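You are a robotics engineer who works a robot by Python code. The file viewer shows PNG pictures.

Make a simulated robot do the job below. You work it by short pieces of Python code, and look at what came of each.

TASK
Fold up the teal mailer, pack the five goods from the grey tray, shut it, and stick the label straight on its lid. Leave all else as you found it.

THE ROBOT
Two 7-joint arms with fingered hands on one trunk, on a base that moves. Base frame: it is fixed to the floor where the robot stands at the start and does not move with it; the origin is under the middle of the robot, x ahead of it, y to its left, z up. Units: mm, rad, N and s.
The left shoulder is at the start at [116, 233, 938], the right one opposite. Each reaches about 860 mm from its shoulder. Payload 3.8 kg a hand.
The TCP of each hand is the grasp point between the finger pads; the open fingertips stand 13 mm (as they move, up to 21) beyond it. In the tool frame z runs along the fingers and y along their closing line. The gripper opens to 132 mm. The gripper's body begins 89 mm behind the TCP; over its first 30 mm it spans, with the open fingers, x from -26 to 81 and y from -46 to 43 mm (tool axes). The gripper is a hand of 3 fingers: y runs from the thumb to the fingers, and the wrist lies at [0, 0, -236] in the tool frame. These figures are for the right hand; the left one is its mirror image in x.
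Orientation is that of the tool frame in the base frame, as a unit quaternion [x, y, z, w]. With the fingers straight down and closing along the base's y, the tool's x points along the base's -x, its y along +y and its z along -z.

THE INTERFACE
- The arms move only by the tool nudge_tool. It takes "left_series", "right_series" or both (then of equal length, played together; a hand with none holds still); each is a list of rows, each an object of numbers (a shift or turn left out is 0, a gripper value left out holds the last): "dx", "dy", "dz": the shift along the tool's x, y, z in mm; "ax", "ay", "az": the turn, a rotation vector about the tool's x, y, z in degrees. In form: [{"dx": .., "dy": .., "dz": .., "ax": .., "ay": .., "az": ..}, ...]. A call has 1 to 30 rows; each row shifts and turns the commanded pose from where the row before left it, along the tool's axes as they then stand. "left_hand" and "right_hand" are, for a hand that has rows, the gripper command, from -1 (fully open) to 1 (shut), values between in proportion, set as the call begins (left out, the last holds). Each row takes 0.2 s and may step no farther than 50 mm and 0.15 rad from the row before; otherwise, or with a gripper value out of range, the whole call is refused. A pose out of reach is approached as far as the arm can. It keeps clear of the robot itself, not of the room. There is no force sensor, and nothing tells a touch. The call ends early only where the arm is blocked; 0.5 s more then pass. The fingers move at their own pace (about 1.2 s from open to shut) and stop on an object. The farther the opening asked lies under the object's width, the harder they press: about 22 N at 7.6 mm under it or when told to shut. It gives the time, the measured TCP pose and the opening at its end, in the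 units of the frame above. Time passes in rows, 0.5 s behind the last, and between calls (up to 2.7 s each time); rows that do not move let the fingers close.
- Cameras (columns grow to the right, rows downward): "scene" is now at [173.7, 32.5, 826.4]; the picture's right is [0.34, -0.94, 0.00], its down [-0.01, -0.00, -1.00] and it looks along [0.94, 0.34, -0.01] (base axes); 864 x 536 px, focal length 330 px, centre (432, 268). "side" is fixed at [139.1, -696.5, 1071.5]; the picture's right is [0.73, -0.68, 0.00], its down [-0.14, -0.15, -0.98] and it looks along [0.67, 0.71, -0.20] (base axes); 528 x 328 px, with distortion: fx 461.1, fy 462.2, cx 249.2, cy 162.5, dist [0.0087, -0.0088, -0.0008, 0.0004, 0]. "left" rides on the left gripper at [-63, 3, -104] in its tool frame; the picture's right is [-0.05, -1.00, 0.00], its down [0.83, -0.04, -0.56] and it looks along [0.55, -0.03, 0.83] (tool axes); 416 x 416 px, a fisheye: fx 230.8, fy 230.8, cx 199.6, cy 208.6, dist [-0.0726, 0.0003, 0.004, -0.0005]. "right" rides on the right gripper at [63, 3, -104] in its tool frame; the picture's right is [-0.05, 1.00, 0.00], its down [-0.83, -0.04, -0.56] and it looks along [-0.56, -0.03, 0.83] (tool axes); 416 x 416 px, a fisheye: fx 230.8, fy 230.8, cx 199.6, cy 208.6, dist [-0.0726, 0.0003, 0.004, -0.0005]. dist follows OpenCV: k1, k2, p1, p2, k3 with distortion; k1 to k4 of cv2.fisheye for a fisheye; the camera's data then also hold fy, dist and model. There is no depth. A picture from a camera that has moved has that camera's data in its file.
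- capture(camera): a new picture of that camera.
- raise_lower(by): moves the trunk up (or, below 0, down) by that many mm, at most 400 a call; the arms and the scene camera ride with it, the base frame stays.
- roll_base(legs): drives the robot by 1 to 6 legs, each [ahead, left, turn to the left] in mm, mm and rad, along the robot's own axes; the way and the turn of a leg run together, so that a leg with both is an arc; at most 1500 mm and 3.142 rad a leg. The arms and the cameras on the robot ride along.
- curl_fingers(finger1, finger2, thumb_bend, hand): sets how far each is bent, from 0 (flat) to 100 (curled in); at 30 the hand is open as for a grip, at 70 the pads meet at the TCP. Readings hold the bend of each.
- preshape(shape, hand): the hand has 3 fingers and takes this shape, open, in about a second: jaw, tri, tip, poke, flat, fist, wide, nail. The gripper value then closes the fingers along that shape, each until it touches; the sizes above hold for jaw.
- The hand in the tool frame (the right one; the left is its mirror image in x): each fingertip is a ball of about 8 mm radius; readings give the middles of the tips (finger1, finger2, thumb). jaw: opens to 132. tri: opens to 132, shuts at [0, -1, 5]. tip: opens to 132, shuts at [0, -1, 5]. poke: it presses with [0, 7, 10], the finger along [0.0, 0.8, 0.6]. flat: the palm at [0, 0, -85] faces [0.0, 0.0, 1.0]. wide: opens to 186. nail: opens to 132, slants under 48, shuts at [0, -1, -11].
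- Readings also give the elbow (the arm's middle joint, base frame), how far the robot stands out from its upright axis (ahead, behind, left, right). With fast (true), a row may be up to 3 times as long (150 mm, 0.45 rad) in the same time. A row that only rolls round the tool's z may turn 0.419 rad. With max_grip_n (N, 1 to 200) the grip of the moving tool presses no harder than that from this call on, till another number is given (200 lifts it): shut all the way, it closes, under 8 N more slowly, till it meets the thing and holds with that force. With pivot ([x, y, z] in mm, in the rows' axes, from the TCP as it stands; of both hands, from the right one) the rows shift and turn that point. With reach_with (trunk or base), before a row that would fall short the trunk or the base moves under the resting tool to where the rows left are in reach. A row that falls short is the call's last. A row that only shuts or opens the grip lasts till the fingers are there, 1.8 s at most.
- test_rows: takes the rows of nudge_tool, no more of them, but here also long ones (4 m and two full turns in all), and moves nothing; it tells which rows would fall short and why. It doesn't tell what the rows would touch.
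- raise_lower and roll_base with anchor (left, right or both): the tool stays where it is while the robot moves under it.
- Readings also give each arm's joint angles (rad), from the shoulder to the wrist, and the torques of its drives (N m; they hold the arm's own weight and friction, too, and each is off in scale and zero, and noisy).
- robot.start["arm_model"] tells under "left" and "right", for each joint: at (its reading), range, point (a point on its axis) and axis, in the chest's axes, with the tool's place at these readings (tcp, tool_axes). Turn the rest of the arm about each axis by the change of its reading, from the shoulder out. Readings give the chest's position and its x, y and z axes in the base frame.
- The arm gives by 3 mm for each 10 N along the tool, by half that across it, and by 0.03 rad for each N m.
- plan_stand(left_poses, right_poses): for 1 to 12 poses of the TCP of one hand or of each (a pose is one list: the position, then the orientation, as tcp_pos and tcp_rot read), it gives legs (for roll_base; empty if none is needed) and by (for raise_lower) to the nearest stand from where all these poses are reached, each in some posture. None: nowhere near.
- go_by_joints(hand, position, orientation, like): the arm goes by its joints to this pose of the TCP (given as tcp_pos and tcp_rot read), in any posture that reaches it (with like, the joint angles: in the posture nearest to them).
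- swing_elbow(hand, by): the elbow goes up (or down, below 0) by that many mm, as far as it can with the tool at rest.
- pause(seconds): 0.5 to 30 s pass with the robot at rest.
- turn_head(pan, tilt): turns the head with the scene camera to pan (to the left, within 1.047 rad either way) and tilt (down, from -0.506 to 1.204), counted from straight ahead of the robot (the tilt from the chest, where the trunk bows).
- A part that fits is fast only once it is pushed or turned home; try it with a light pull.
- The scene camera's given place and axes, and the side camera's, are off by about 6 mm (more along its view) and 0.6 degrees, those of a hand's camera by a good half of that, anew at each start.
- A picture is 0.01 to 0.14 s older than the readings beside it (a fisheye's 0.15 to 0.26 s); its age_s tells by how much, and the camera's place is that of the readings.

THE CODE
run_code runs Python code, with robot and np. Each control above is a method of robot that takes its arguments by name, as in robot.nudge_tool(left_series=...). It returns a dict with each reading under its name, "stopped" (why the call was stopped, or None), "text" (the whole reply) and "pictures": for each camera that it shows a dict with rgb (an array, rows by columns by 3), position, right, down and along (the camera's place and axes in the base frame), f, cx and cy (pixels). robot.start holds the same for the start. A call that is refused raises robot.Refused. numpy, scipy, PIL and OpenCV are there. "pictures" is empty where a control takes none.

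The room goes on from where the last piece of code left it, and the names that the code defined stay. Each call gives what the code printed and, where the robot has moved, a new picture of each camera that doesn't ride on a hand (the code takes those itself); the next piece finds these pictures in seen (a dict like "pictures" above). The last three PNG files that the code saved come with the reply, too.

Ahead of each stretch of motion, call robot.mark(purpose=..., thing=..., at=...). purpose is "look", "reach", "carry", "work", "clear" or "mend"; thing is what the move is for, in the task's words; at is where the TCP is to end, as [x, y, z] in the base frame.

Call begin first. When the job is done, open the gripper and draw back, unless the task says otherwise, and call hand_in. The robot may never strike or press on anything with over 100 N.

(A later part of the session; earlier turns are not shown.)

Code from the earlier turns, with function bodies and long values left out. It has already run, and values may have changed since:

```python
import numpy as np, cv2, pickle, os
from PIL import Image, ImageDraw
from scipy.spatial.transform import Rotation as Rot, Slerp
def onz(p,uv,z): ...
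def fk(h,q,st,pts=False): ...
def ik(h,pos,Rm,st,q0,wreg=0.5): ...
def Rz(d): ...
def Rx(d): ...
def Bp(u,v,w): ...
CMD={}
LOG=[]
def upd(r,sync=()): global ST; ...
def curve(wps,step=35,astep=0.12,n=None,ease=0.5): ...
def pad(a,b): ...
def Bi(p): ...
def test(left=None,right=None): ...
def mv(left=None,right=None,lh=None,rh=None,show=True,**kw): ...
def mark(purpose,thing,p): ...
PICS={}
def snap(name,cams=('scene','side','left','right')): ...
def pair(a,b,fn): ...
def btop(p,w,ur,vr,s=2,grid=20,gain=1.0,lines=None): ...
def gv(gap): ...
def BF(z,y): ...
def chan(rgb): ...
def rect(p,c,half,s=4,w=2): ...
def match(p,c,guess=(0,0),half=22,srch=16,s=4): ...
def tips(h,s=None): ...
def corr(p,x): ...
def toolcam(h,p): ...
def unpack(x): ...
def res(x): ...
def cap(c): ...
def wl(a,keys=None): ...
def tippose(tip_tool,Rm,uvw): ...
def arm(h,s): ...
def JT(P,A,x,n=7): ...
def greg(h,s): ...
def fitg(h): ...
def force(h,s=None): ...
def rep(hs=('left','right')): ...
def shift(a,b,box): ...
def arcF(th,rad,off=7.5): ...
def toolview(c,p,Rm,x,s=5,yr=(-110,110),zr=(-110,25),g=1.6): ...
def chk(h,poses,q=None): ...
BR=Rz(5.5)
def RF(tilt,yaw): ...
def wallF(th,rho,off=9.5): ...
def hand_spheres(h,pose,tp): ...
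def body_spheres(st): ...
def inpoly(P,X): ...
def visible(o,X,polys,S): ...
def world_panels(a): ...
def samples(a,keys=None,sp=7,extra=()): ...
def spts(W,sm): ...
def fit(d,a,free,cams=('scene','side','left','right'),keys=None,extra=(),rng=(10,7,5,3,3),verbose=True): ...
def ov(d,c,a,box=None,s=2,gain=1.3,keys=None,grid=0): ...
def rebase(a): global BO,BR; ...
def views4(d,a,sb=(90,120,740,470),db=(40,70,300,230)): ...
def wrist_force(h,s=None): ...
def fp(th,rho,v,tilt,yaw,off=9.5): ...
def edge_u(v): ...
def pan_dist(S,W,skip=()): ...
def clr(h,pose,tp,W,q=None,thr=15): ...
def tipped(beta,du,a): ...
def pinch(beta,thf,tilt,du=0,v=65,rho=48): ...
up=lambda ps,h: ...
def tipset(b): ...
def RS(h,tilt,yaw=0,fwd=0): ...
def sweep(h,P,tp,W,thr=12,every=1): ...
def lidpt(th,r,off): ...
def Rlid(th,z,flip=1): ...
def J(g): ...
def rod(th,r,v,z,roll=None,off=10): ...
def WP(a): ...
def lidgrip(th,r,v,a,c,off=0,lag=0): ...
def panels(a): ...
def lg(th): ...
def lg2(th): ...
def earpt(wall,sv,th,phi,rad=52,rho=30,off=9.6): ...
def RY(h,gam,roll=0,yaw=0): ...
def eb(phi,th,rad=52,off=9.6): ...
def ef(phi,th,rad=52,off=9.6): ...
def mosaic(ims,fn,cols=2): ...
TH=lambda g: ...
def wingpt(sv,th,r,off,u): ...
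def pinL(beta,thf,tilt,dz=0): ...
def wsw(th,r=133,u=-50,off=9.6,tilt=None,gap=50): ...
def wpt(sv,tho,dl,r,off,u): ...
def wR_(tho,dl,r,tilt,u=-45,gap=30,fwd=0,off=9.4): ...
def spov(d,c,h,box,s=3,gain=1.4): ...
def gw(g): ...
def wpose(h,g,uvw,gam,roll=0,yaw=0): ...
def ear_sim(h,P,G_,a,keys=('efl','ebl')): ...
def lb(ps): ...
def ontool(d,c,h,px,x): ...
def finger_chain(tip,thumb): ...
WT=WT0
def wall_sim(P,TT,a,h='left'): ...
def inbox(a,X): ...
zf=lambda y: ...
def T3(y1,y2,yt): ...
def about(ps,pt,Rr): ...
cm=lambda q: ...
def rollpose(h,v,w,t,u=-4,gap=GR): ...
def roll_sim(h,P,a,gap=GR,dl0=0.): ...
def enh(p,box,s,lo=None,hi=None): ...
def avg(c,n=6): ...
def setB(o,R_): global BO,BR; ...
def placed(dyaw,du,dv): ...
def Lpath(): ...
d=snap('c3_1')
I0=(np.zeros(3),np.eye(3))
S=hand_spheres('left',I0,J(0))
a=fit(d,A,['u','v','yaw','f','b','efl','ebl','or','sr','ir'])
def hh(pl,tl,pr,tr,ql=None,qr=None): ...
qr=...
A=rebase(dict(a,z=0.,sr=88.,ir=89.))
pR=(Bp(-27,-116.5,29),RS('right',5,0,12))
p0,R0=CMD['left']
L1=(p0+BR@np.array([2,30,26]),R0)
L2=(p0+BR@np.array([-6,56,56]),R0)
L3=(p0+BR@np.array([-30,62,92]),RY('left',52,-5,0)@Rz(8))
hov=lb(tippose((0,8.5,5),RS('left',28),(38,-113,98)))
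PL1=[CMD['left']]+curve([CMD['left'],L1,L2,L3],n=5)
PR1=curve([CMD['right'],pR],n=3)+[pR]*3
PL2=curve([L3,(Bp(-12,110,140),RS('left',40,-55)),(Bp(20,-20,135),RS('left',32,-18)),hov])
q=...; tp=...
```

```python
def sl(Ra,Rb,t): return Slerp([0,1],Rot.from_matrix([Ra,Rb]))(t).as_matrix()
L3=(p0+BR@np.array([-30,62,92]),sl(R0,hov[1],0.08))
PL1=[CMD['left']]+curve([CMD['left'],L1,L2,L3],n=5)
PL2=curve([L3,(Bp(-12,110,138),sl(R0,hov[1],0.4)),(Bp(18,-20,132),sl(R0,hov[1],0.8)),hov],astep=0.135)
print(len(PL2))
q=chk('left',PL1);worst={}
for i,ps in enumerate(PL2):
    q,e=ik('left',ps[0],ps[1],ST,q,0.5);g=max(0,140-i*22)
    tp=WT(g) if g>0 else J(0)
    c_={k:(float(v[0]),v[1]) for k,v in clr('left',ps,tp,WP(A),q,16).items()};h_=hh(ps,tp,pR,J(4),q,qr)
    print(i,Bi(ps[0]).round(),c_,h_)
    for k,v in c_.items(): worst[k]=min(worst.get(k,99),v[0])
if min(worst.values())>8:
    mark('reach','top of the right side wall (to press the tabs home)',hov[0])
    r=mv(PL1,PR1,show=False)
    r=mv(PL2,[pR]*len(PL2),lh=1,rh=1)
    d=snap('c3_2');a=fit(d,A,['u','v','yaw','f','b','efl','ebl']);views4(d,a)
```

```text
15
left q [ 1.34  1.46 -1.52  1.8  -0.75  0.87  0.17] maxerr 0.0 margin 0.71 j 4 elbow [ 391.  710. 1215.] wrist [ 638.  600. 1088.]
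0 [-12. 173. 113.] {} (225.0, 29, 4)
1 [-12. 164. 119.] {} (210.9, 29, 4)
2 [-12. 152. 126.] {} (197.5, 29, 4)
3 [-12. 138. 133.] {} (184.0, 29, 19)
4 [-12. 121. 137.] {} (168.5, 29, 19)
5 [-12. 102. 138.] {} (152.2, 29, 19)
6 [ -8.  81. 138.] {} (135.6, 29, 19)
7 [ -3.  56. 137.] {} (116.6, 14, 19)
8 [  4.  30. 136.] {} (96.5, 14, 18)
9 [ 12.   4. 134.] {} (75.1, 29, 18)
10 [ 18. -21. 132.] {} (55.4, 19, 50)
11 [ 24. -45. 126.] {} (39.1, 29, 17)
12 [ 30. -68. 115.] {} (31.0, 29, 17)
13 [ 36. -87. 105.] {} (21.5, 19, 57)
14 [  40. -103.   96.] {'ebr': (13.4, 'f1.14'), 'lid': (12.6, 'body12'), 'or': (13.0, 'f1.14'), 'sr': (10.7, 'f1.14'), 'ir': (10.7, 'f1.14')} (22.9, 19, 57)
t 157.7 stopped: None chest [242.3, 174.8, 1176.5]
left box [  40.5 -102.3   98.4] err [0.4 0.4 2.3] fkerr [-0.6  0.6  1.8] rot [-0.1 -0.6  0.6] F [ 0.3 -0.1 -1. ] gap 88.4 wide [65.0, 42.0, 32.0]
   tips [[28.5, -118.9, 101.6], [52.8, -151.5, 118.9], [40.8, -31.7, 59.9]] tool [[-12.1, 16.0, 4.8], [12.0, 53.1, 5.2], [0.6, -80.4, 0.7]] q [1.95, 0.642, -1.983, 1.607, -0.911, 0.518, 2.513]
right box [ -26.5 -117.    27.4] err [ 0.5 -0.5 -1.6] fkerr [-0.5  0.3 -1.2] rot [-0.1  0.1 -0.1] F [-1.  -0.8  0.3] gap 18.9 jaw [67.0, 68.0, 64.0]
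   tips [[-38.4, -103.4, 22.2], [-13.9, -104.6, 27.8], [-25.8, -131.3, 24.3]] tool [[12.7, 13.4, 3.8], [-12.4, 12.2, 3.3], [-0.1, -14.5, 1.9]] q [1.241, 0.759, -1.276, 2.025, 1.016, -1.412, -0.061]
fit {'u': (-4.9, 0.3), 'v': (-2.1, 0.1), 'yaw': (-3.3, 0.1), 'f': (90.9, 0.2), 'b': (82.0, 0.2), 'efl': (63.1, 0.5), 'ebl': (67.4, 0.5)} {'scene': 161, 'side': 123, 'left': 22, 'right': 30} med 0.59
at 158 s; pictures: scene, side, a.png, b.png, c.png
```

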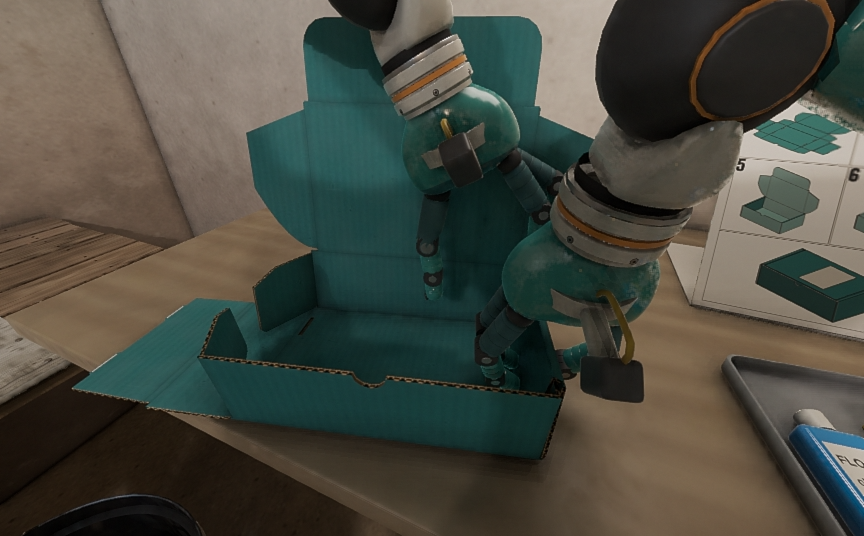

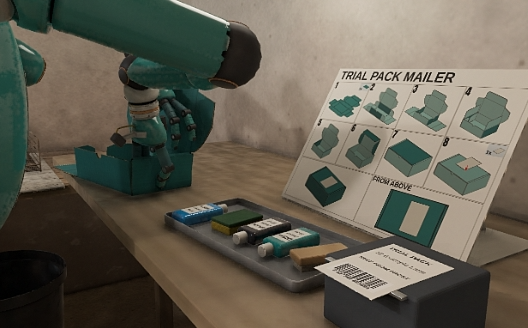

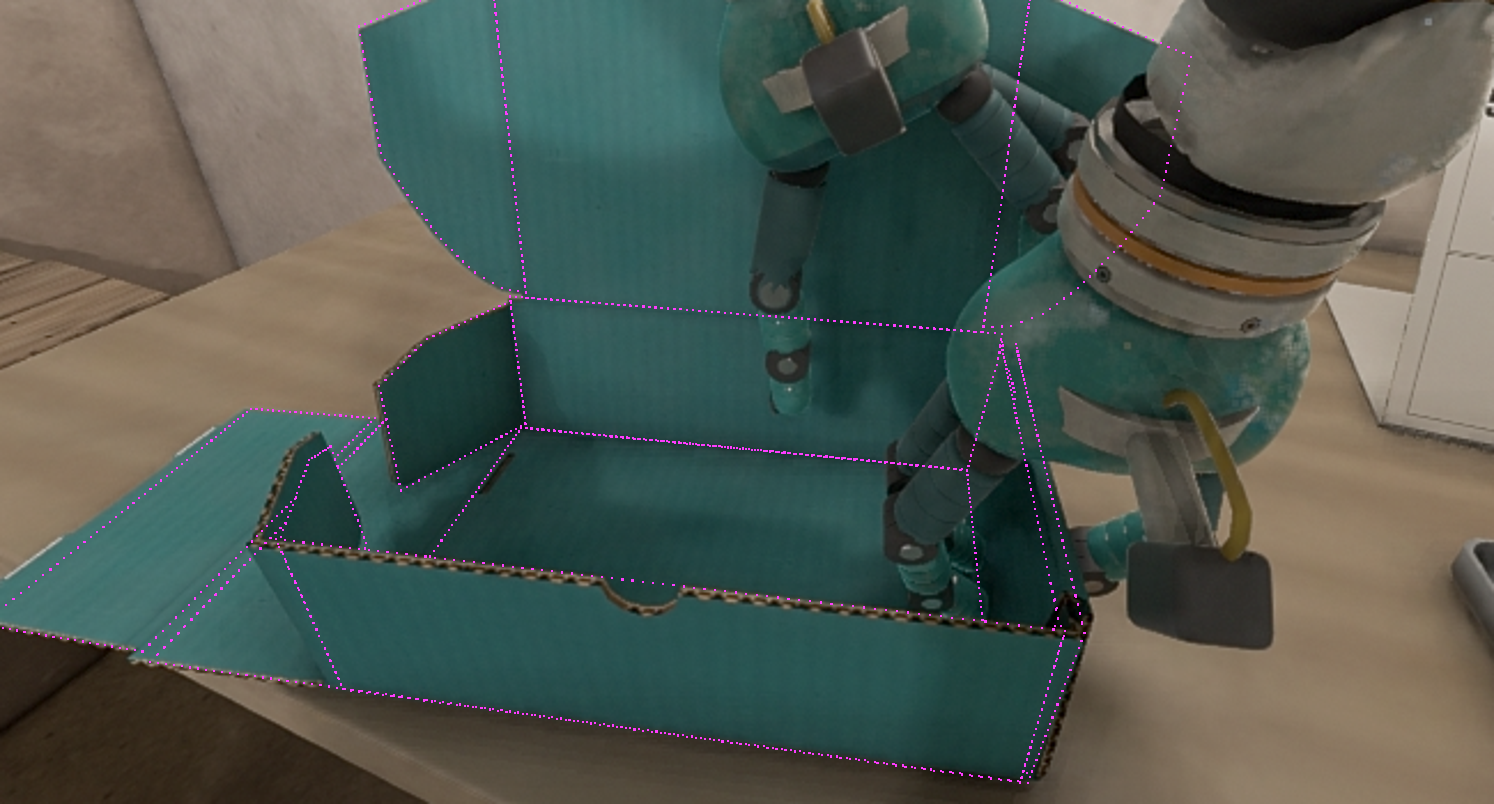

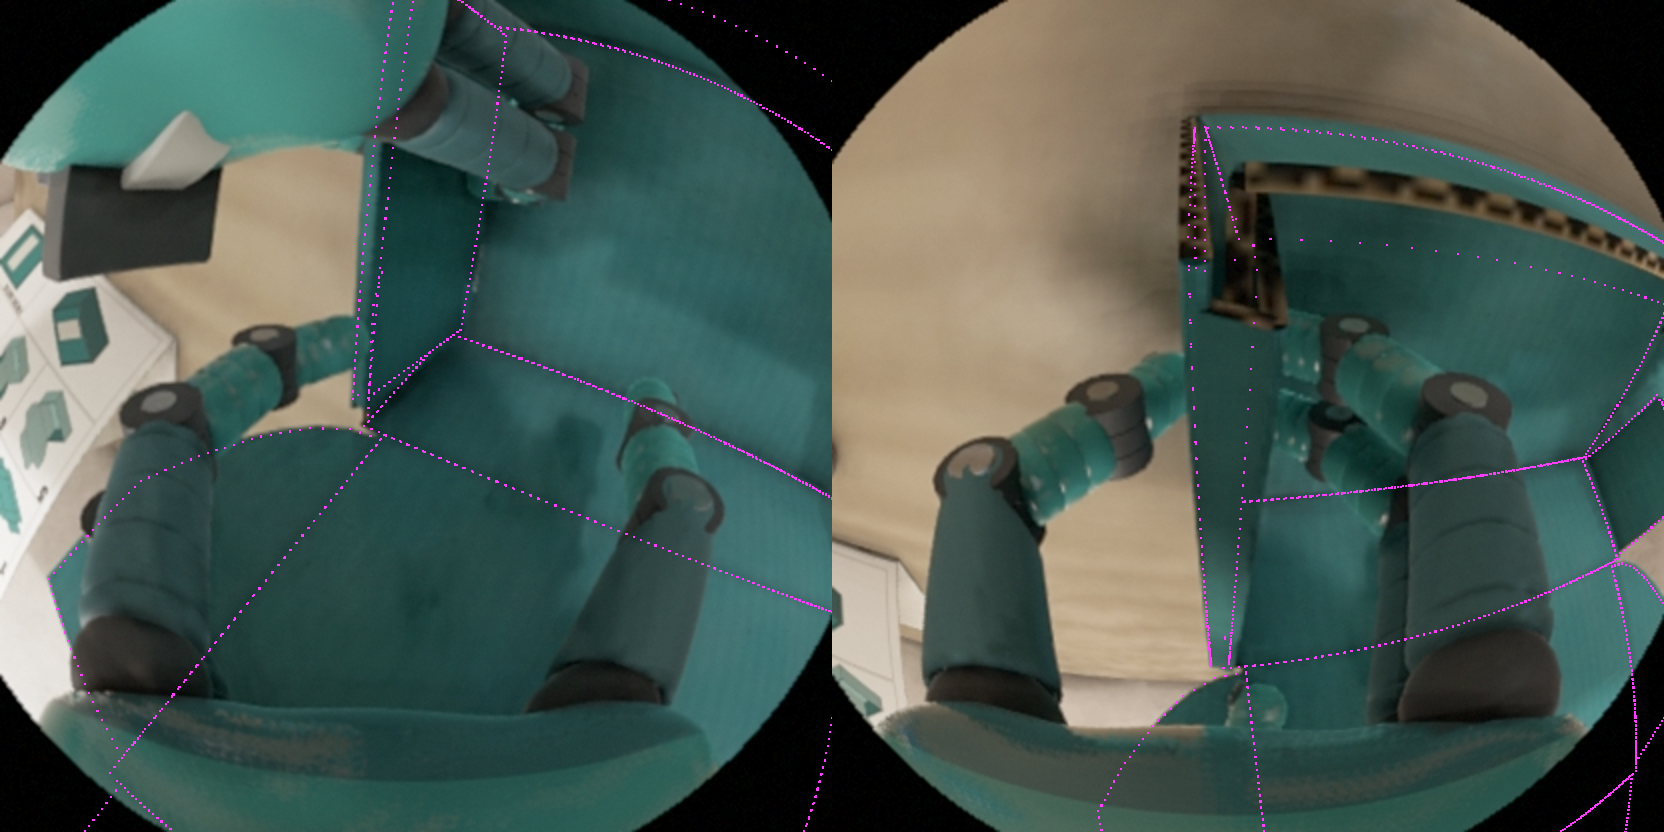

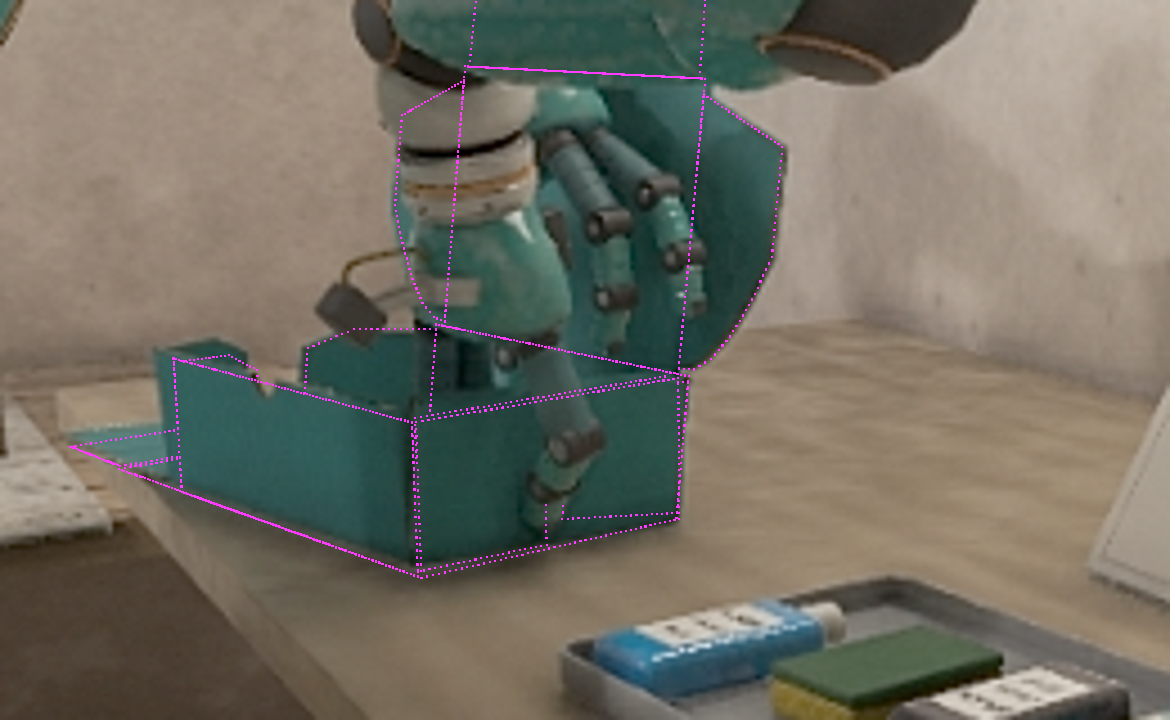

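```python
a=fit(d,dict(A,u=-2,v=-1,yaw=-3,f=84,roll=1.5),['u','v','yaw','f','b','efl','ebl','roll','pitch','z'],rng=(14,10,7,5,3,3));print(a)
views4(d,a)
print([inbox(a,x).round(1) for x in tips('right')],[inbox(a,x).round(1) for x in tips('left')])
```

```text
fit {'u': (-6.0, 0.3), 'v': (-0.9, 0.1), 'yaw': (-2.8, 0.1), 'f': (84.4, 0.3), 'b': (83.4, 0.2), 'efl': (66.4, 0.3), 'ebl': (69.5, 0.5), 'roll': (0.6, 0.1), 'pitch': (2.1, 0.1), 'z': (1.2, 0.2)} {'scene': 190, 'side': 128, 'left': 25, 'right': 46} med 0.44
{'f': 84.37815623384608, 'u': -5.954501990731936, 'yaw': -2.821911693380019, 'v': -0.8679622398407502, 'efl': 66.4031635473014, 'efr': 90.0, 'b': 83.35806672331772, 'lid': -0.5, 'ebr': 90.0, 'or': 88.2282288519302, 'sr': 88.0, 'roll': 0.6209209686484444, 'z': 1.244669944828192, 'ir': 89.0, 'ebl': 69.54629139390093, 'ol': 0.0, 'pitch': 2.1365221168901405}
[array([ -28.2, -103.7,   21.1]), array([  -3.9, -103.7,   27.5]), array([ -14.3, -131. ,   24. ])] [array([  36.5, -115. ,  103. ]), array([  61.6, -146.3,  121.7]), array([ 46. , -27.9,  60.8])]
at 158 s; pictures: a.png, b.png, c.png
```

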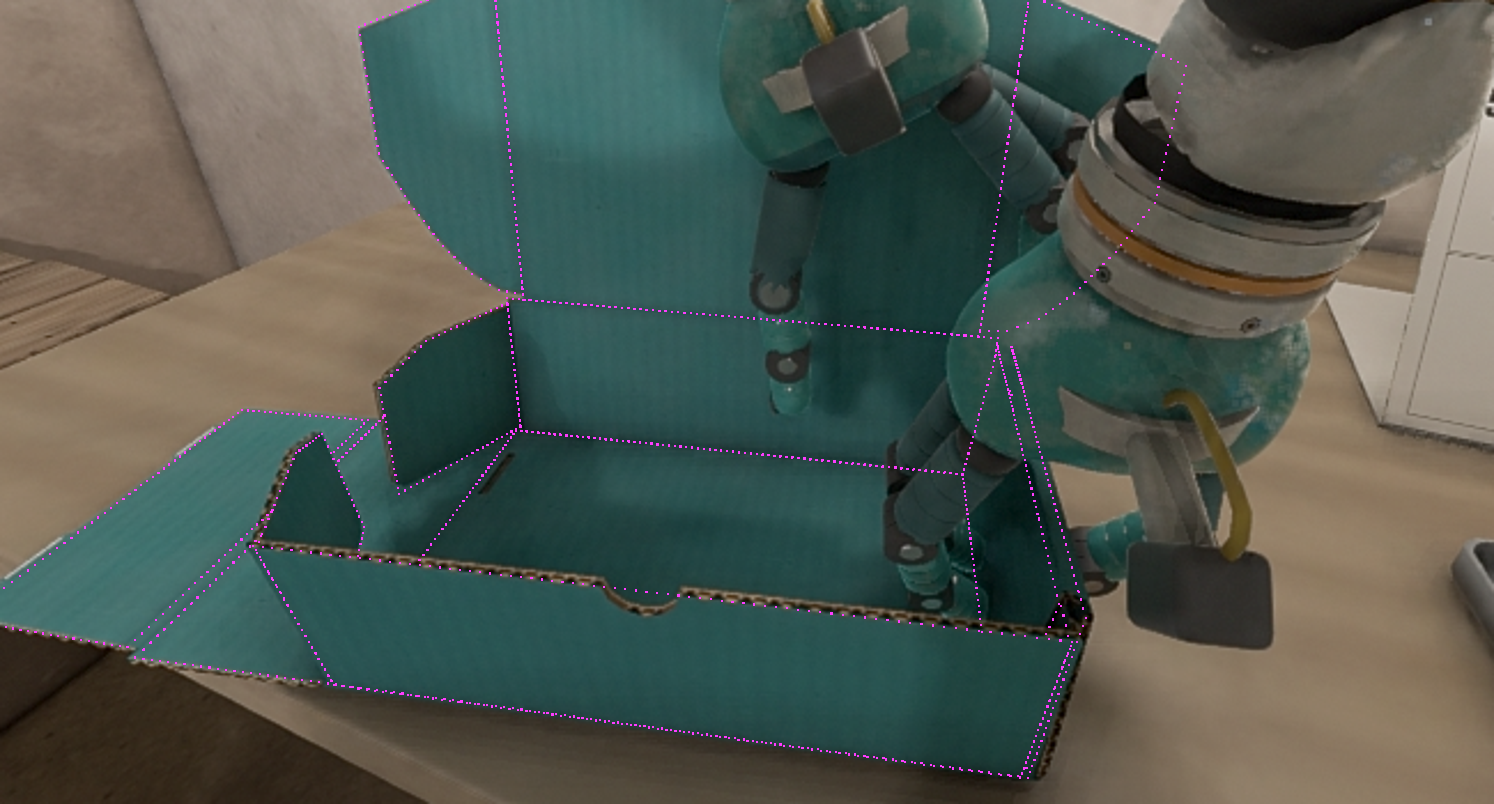

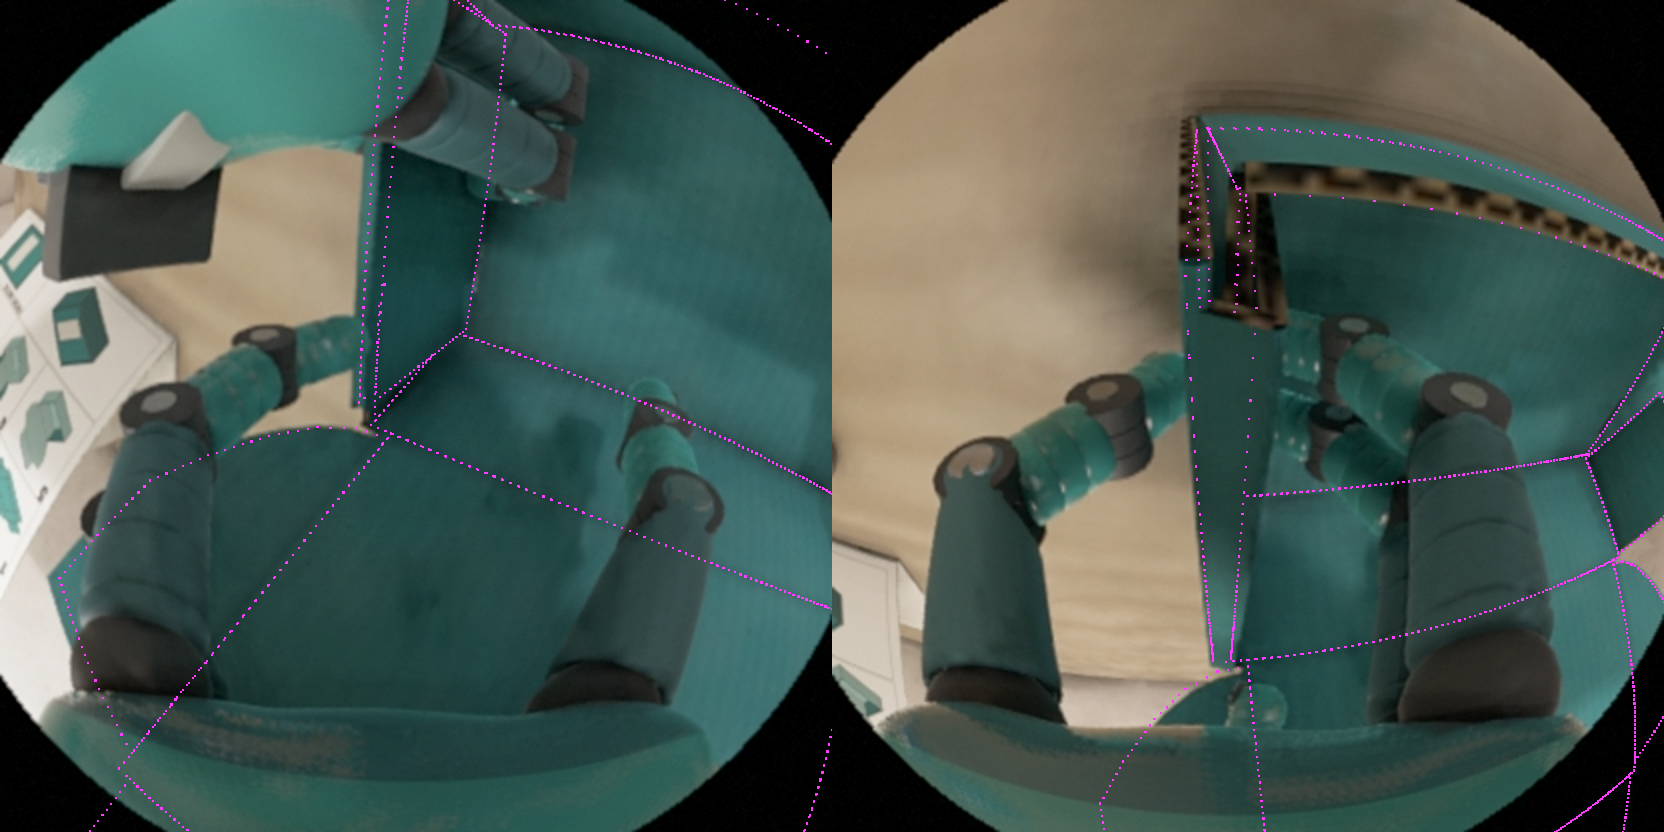

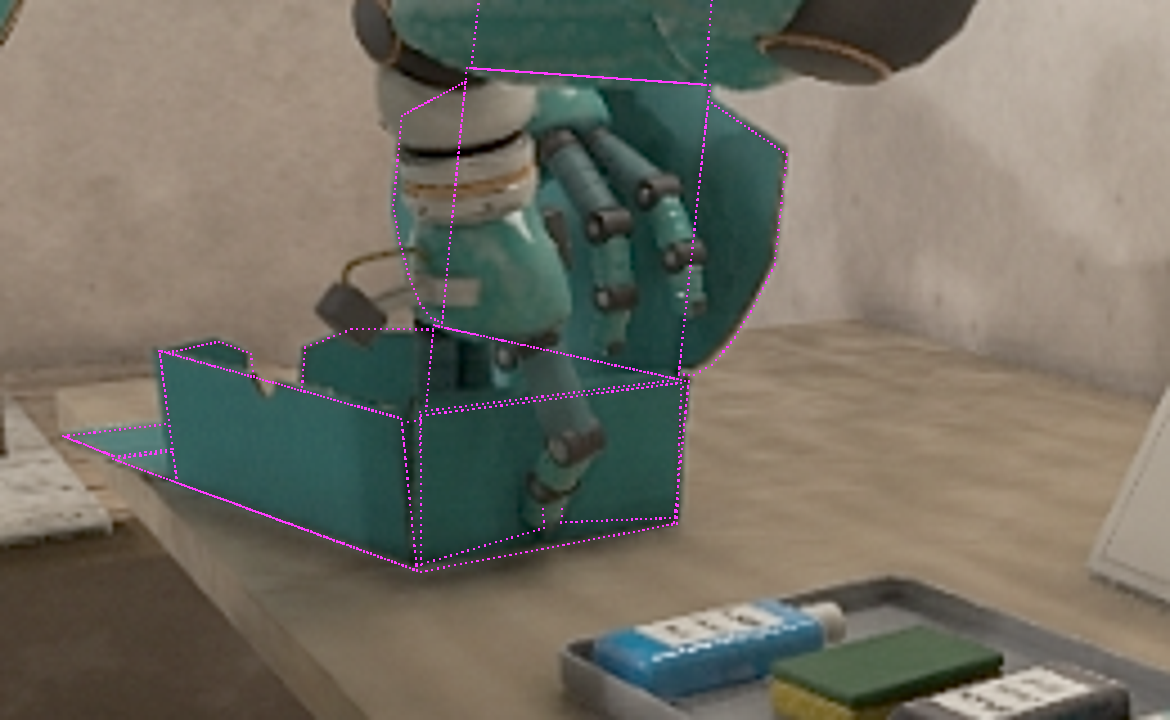

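```python
pl=avg('left',10);pr=avg('right',10)
pair(enh(pl,(165,60,285,230),5,5,120),enh(pr,(150,40,260,200),5.3,5,140),'a.png')
for i in (-6,-5,-4,-3,-2,-1):
    r_=LOG[i];print(r_['t'],r_['right_finger_gap'],r_['right_bend'],r_['right_fingertips'],r_['left_bend'],r_['left_shape'])
```

```text
147.9 22.4 [65.0, 65.0, 63.0] [[11.4, 17.3, 4.8], [-12.3, 17.1, 5.0], [-0.1, -17.1, 2.6]] [23.0, 11.0, 26.0] fingers
149.0 14.3 [70.0, 70.0, 66.0] [[12.4, 9.1, 3.0], [-12.8, 10.1, 3.2], [-0.2, -10.6, 1.0]] [22.0, 10.0, 26.0] fingers
150.8 14.0 [70.0, 70.0, 66.0] [[12.2, 9.3, 4.2], [-12.8, 10.1, 3.2], [-0.2, -10.6, 1.0]] [23.0, 10.0, 26.0] fingers
152.3 46.1 [56.0, 54.0, 57.0] [[12.4, 30.2, 5.3], [-12.1, 35.5, 5.1], [0.0, -29.9, 4.0]] [23.0, 11.0, 26.0] fingers
154.2 41.0 [58.0, 58.0, 58.0] [[12.5, 28.0, 5.3], [-12.7, 29.1, 5.1], [0.0, -29.9, 4.0]] [24.0, 12.0, 27.0] fingers
157.7 18.9 [67.0, 68.0, 64.0] [[12.7, 13.4, 3.8], [-12.4, 12.2, 3.3], [-0.1, -14.5, 1.9]] [65.0, 42.0, 32.0] wide
at 162 s; pictures: a.png
```

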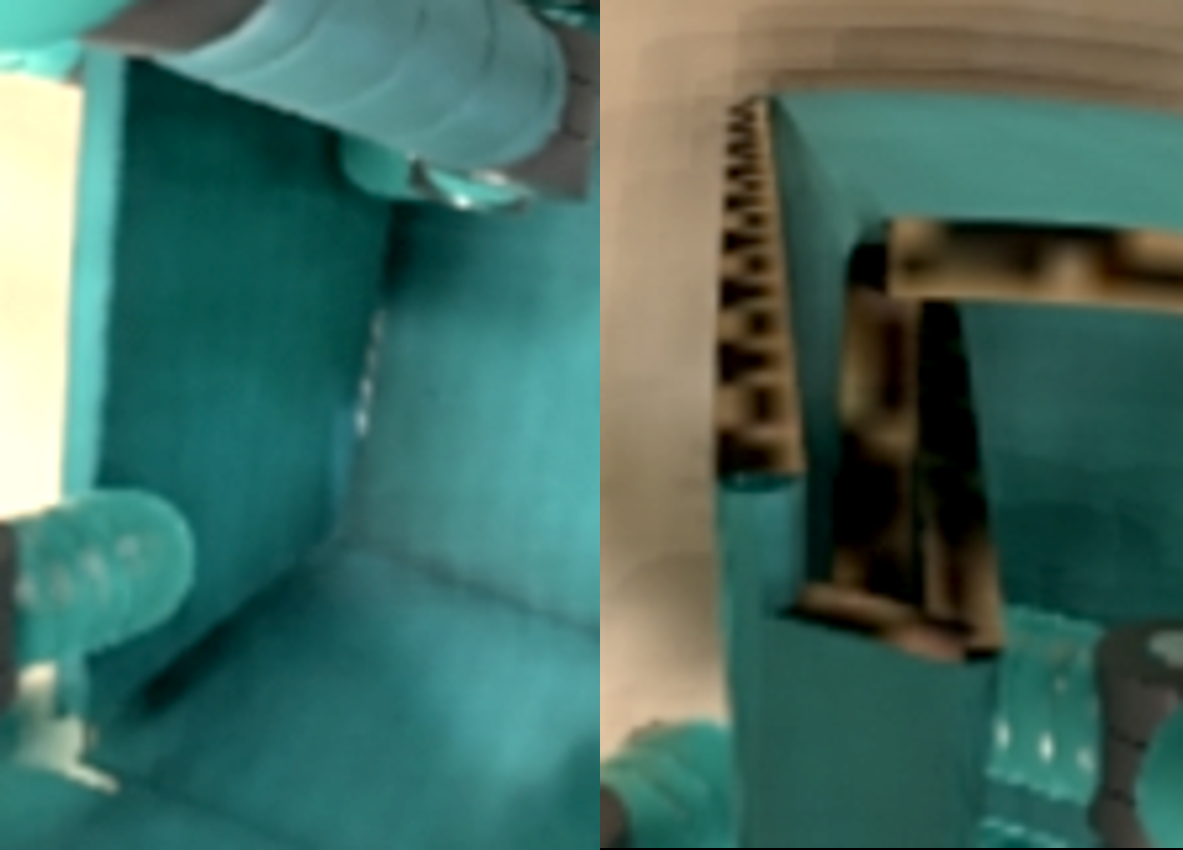

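```python
r_=robot.capture('left');print({k:v for k,v in r_.items() if k not in('pictures','text')});print(r_['text'][:400])
t_=robot.test_rows(left_series=[{'dx':0}],right_series=[{'dx':0}]);print(t_['text'])
for h in ('left','right'):
    X=np.array(t_[h+' fingertips at the last pose, as now bent (base frame)']);print(h,((X-CMD[h][0])@CMD[h][1]).round(1))
```

```text
Traceback (most recent call last):
  File "code119", line 1, in <module>
    r_=robot.capture('left');print({k:v for k,v in r_.items() if k not in('pictures','text')});print(r_['text'][:400])
TypeError: Robot.__getattr__.<locals>.call() takes 0 positional arguments but 1 was given
at 162 s; pictures: none, as the robot has not moved
```

```python
r_=robot.capture(camera='left');print({k:v for k,v in r_.items() if k not in('pictures','text')});print(r_['text'][:400])
def tipsnow():
    t_=robot.test_rows(left_series=[{'dx':0}],right_series=[{'dx':0}]);o={}
    for h in ('left','right'):
        X=np.array(t_[h+' fingertips at the last pose, as now bent (base frame)']);o[h]=((X-CMD[h][0])@CMD[h][1]).round(1)
    return o
print(tipsnow())
```

```text
{'stopped': None, 'taken': ''}
taken
{'left': array([[-12.8,   5. ,   3. ],
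       [ 11.3,   5. ,   4.1],
       [ -0.6, -18.1,   2.1]]), 'right': array([[ 12.5,  13.2,   4.8],
       [-10.9,  10.9,   4.5],
       [  1.1, -15. ,   2.8]])}
at 164 s; pictures: scene, side
```

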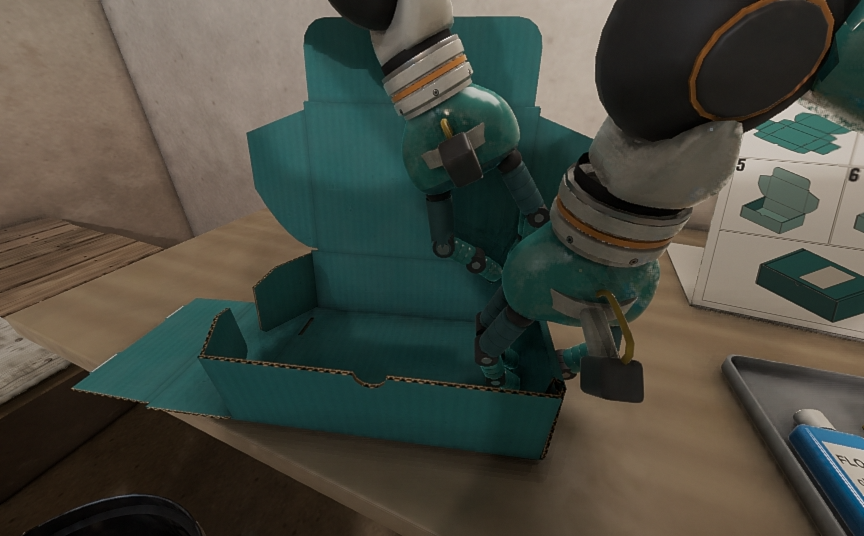

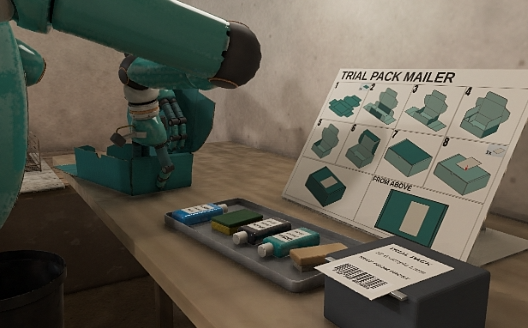

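```python
A=rebase(dict(a,z=0.,roll=0.,pitch=0.,u=a['u']+1.5))
print(Bi(CMD['right'][0]).round(1))
pR=(Bp(-20,-116,21.5),RS('right',4,0,11))
mark('work','right inner wall of the mailer (press it out against the ears)',pR[0])
r=mv(None,curve([CMD['right'],pR],n=2),rh=gv(22),show=False);rep(('right',))
r=mv(None,[pR],rh=1)
d=snap('c3_3')
pl=avg('left',10);pr=avg('right',10)
pair(enh(pl,(165,60,285,230),5,5,120),enh(pr,(150,40,260,200),5.3,5,140),'a.png')
```

```text
BO [669.51 268.01 800.2 ] yaw 2.98
[ -16.8 -116.6   29. ]
t 164.4 stopped: None chest [241.4, 173.9, 1177.3]
right box [ -19.2 -115.3   21.7] err [0.8 0.7 0.2] fkerr [-0.9 -0.9 -0.4] rot [ 0.1 -0.   0.1] F [0.1 0.5 1.9] gap 22.6 jaw [65.0, 66.0, 62.0]
   tips [[-30.6, -99.1, 17.3], [-6.7, -100.3, 21.8], [-18.5, -132.9, 18.4]] tool [[12.0, 16.0, 3.3], [-12.3, 14.7, 3.4], [-0.1, -17.8, 2.1]] q [1.239, 0.733, -1.295, 2.004, 1.014, -1.431, -0.005]
t 165.3 stopped: None chest [241.4, 173.9, 1177.2]
left box [ 49.9 -98.8  98.8] err [0.4 0.7 2.7] fkerr [-1.   0.1  1.5] rot [-0.  -0.6  0.6] F [ 0.  -0.1 -0.4] gap 0.1 wide [73.0, 73.0, 73.0]
   tips [[39.0, -100.6, 95.5], [61.3, -100.4, 95.7], [50.5, -97.6, 95.7]] tool [[-11.0, -0.5, 3.3], [11.2, 0.5, 3.9], [0.6, -2.5, 2.2]] q [1.939, 0.641, -1.981, 1.604, -0.909, 0.517, 2.508]
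right box [ -20.  -116.4   22.2] err [ 0.  -0.4  0.7] fkerr [-0.9 -0.9 -0.5] rot [-0.1 -0.   0.1] F [-0.7 -0.4 -0.6] gap 14.9 jaw [70.0, 70.0, 66.0]
   tips [[-31.1, -107.4, 17.6], [-7.6, -107.4, 22.2], [-20.0, -127.6, 20.2]] tool [[11.8, 8.9, 3.0], [-12.2, 8.8, 3.0], [0.4, -11.3, 1.2]] q [1.239, 0.733, -1.295, 2.004, 1.014, -1.431, -0.005]
at 165 s; pictures: scene, side, a.png
```

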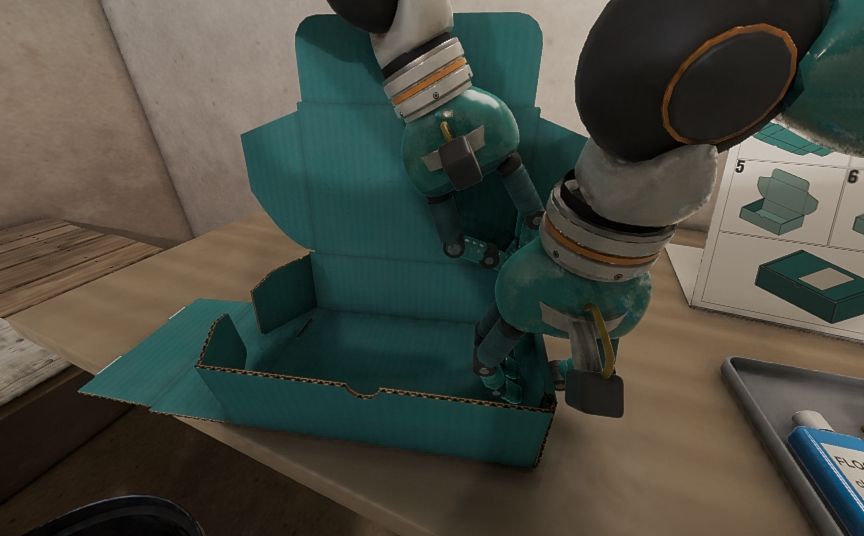

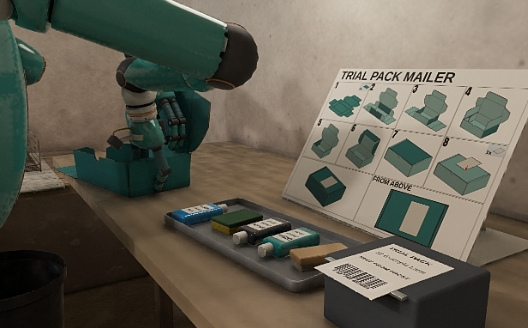

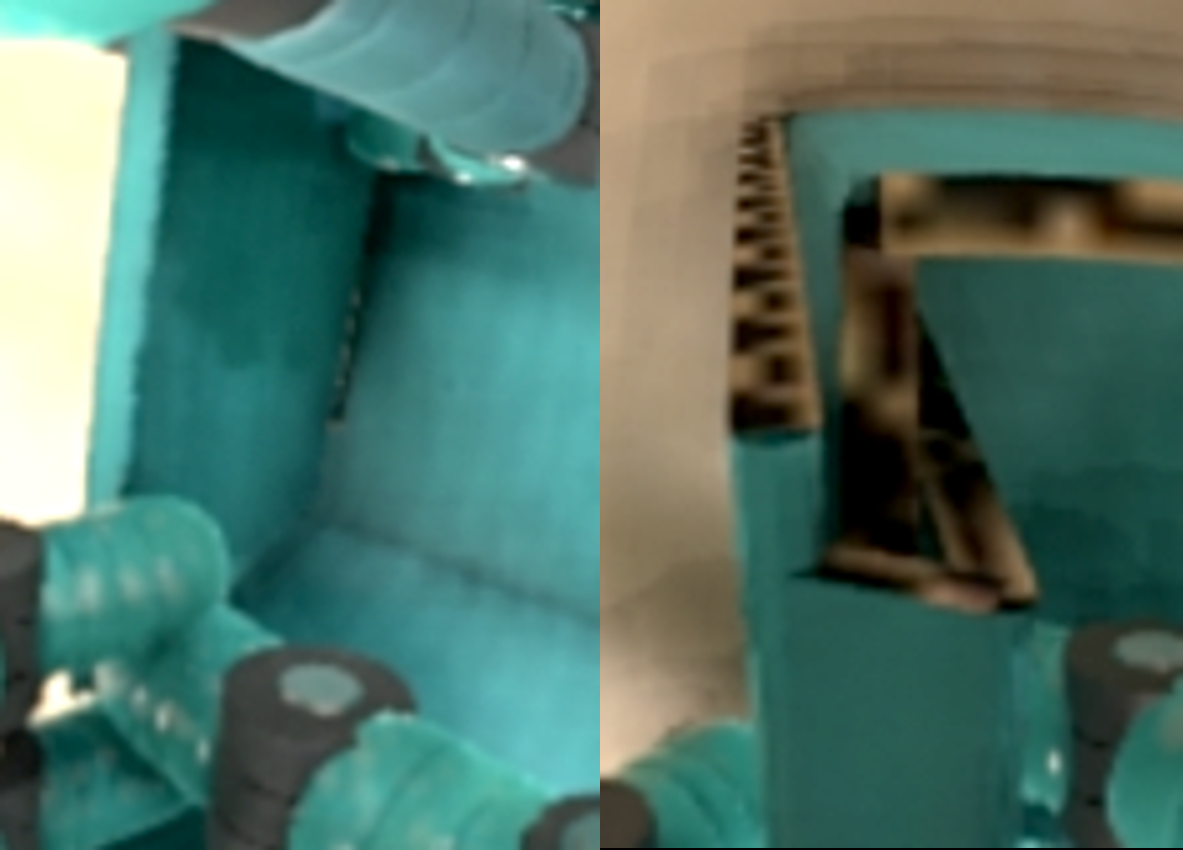

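```python
a=fit(d,dict(A,sr=78,ir=103),['u','v','yaw','f','b','efl','ebl','roll','pitch','z','or'],rng=(12,8,5,3,3));print(a)
views4(d,a)
W=world_panels(a);print('sr',[Bi(x).round(1).tolist() for x in W['sr']])
print([inbox(a,x).round(1) for x in tips('right')],[inbox(a,x).round(1) for x in tips('left')])
```

```text
fit {'u': (-4.0, 0.2), 'v': (1.7, 0.1), 'yaw': (-1.1, 0.1), 'f': (86.2, 0.3), 'b': (84.0, 0.2), 'efl': (66.1, 0.3), 'ebl': (69.7, 0.6), 'roll': (0.2, 0.1), 'pitch': (0.6, 0.1), 'z': (0.0, 0.2), 'or': (86.7, 0.2)} {'scene': 183, 'side': 120, 'left': 20, 'right': 31} med 0.46
{'f': 86.20383865587799, 'u': -4.024510291913079, 'yaw': -1.0604549896567321, 'v': 1.7077953891349535, 'efl': 66.14297258842944, 'efr': 90.0, 'b': 83.97036141629648, 'lid': -0.5, 'ebr': 90.0, 'or': 86.6564778092449, 'sr': 78, 'roll': 0.24164553906412525, 'z': 0.03646517543558031, 'ir': 103, 'ebl': 69.7103712864542, 'ol': 0.0, 'pitch': 0.5697784378617047}
sr [[-78.1, -121.6, 75.2], [-77.9, -115.3, 76.9], [67.0, -118.0, 75.5], [66.9, -124.3, 73.8], [-78.1, -121.6, 75.2]]
[array([ -25.3, -109.5,   17.8]), array([  -1.8, -109.1,   22.6]), array([ -13.8, -129.5,   20.6])] [array([  44. , -101.1,   96.4]), array([  66.2, -100.5,   96.8]), array([ 55.4, -97.9,  96.6])]
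at 165 s; pictures: a.png, b.png, c.png
```

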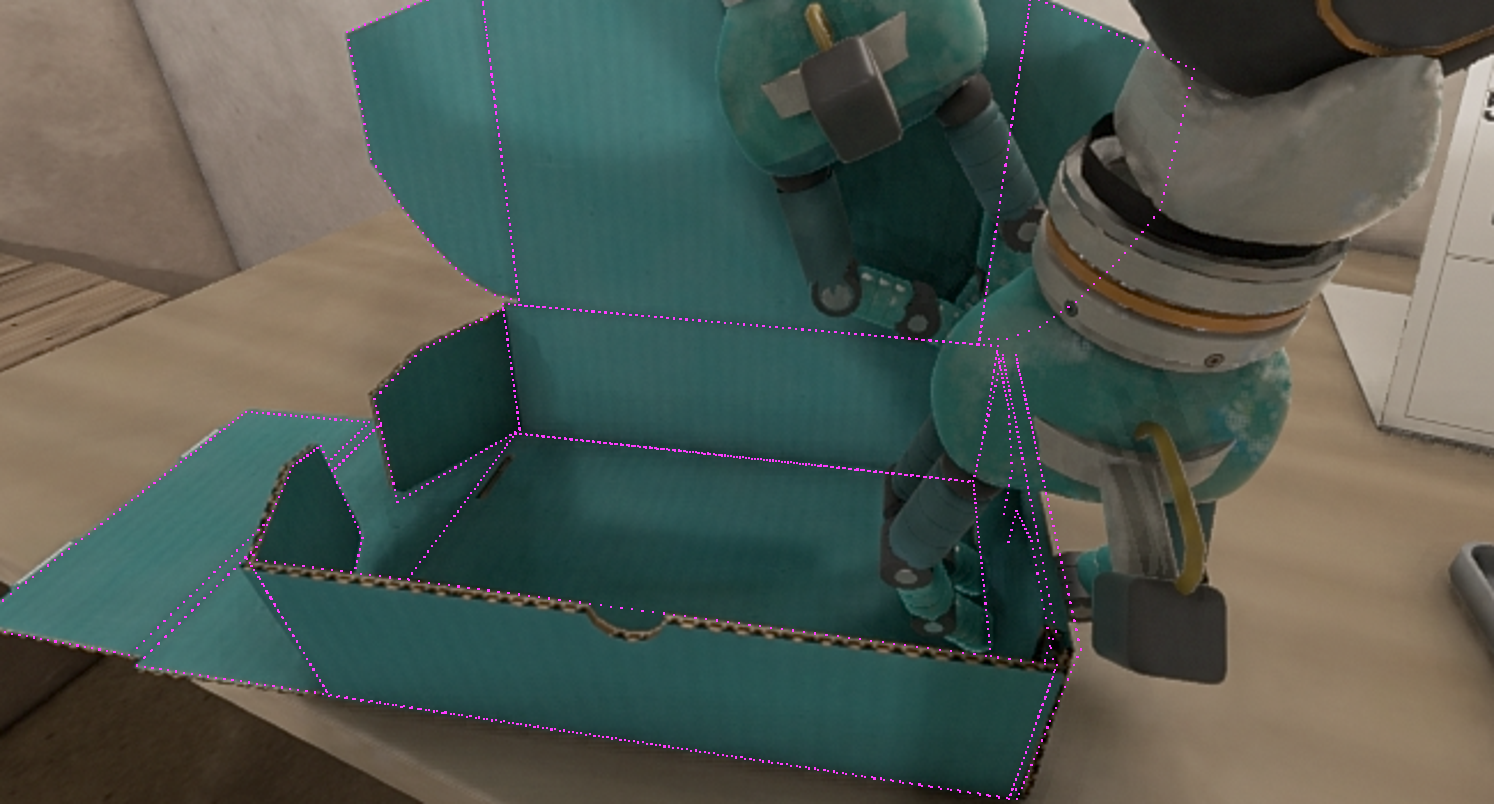

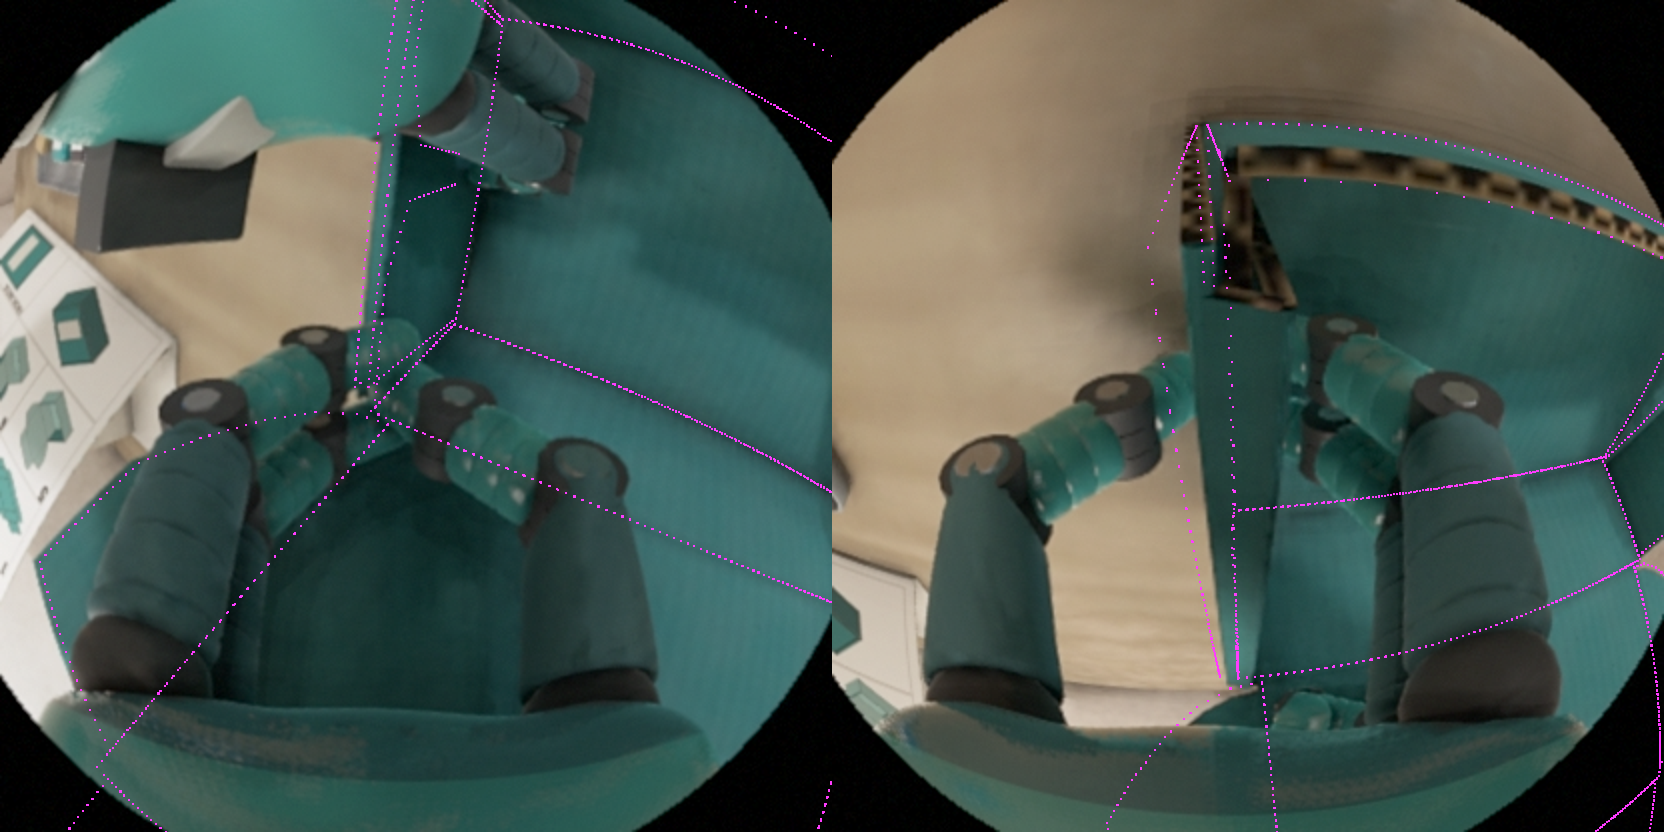

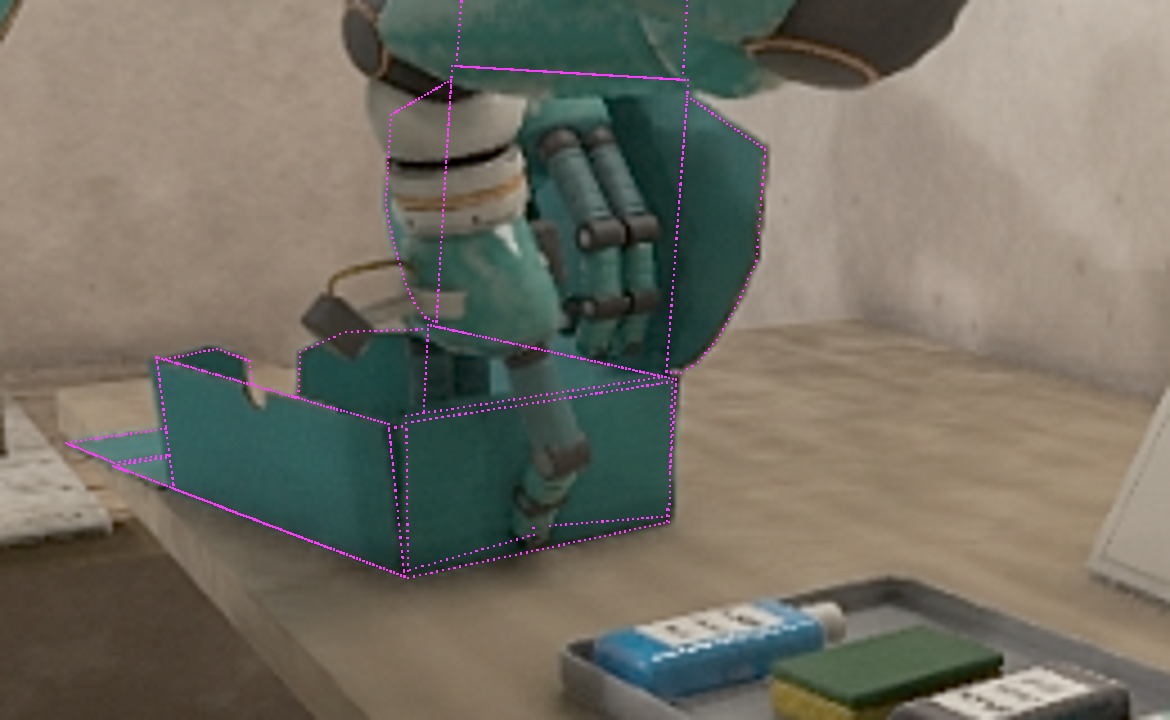

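```python
A=rebase(dict(a,z=0.,roll=0.,pitch=0.,**{'or':90.}))
for nm_,px,w_ in [('R in f',(465,308),79),('R in b',(428,685),78),('R out f',(354,300),77),('R out b',(396,685),76)]:
    print(nm_,Bi(onz(d['right'],np.array(px)/2,800.2+w_)).round(1))
for nm_,px,w_ in [('L in f',(401,135),78),('L in b',(383,320),78),('L out f',(381,135),77),('L out b',(364,320),77)]:
    print(nm_,Bi(onz(d['left'],np.array(px)/2,800.2+w_)).round(1))
print('L tips',[Bi(x).round(1) for x in tips('left')],'cmd',Bi(CMD['left'][0]).round(1), 'Lcam',Bi(np.array(d['left']['position'])).round())
```

```text
BO [665.4  269.51 800.2 ] yaw 1.92
Traceback (most recent call last):
  File "code123", line 3, in <module>
    print(nm_,Bi(onz(d['right'],np.array(px)/2,800.2+w_)).round(1))
              ~~^^^^^^^^^^^^^^^^^^^^^^^^^^^^^^^^^^^^^^^^^
ValueError: matmul: Input operand 1 has a mismatch in its core dimension 0, with gufunc signature (n?,k),(k,m?)->(n?,m?) (size 1 is different from 3)
at 165 s; pictures: none, as the robot has not moved
```

```python
def oz(p,px,w_): return Bi(np.array(onz(p,np.array(px,float),800.2+w_)).ravel())
for nm_,px,w_ in [('R in f',(465,308),79),('R in b',(428,685),78),('R out f',(354,300),77),('R out b',(396,685),76)]:
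    print(nm_,oz(d['right'],np.array(px)/2,w_).round(1))
for nm_,px,w_ in [('L in f',(401,135),78),('L in b',(383,320),78),('L out f',(381,135),77),('L out b',(364,320),77)]:
    print(nm_,oz(d['left'],np.array(px)/2,w_).round(1))
print('L tips',[Bi(x).round(1) for x in tips('left')],'cmd',Bi(CMD['left'][0]).round(1), 'Lcam',Bi(np.array(d['left']['position'])).round())
```

```text
R in f [ -70.6 -112.8   79. ]
R in b [  79.7 -110.2   78. ]
R out f [ -70.8 -121.7   77. ]
R out b [  84.1 -121.8   76. ]
L in f [ -10.  -115.2   78. ]
L in b [  46.5 -113.9   78. ]
L out f [  -9.4 -121.9   77. ]
L out b [  49.1 -121.    77. ]
L tips [array([  45. , -101.5,   95.5]), array([  67.2, -100.9,   95.7]), array([ 56.3, -98.3,  95.7])] cmd [  55.4 -100.3   96.1] Lcam [-11. -56. 190.]
at 165 s; pictures: none, as the robot has not moved
```

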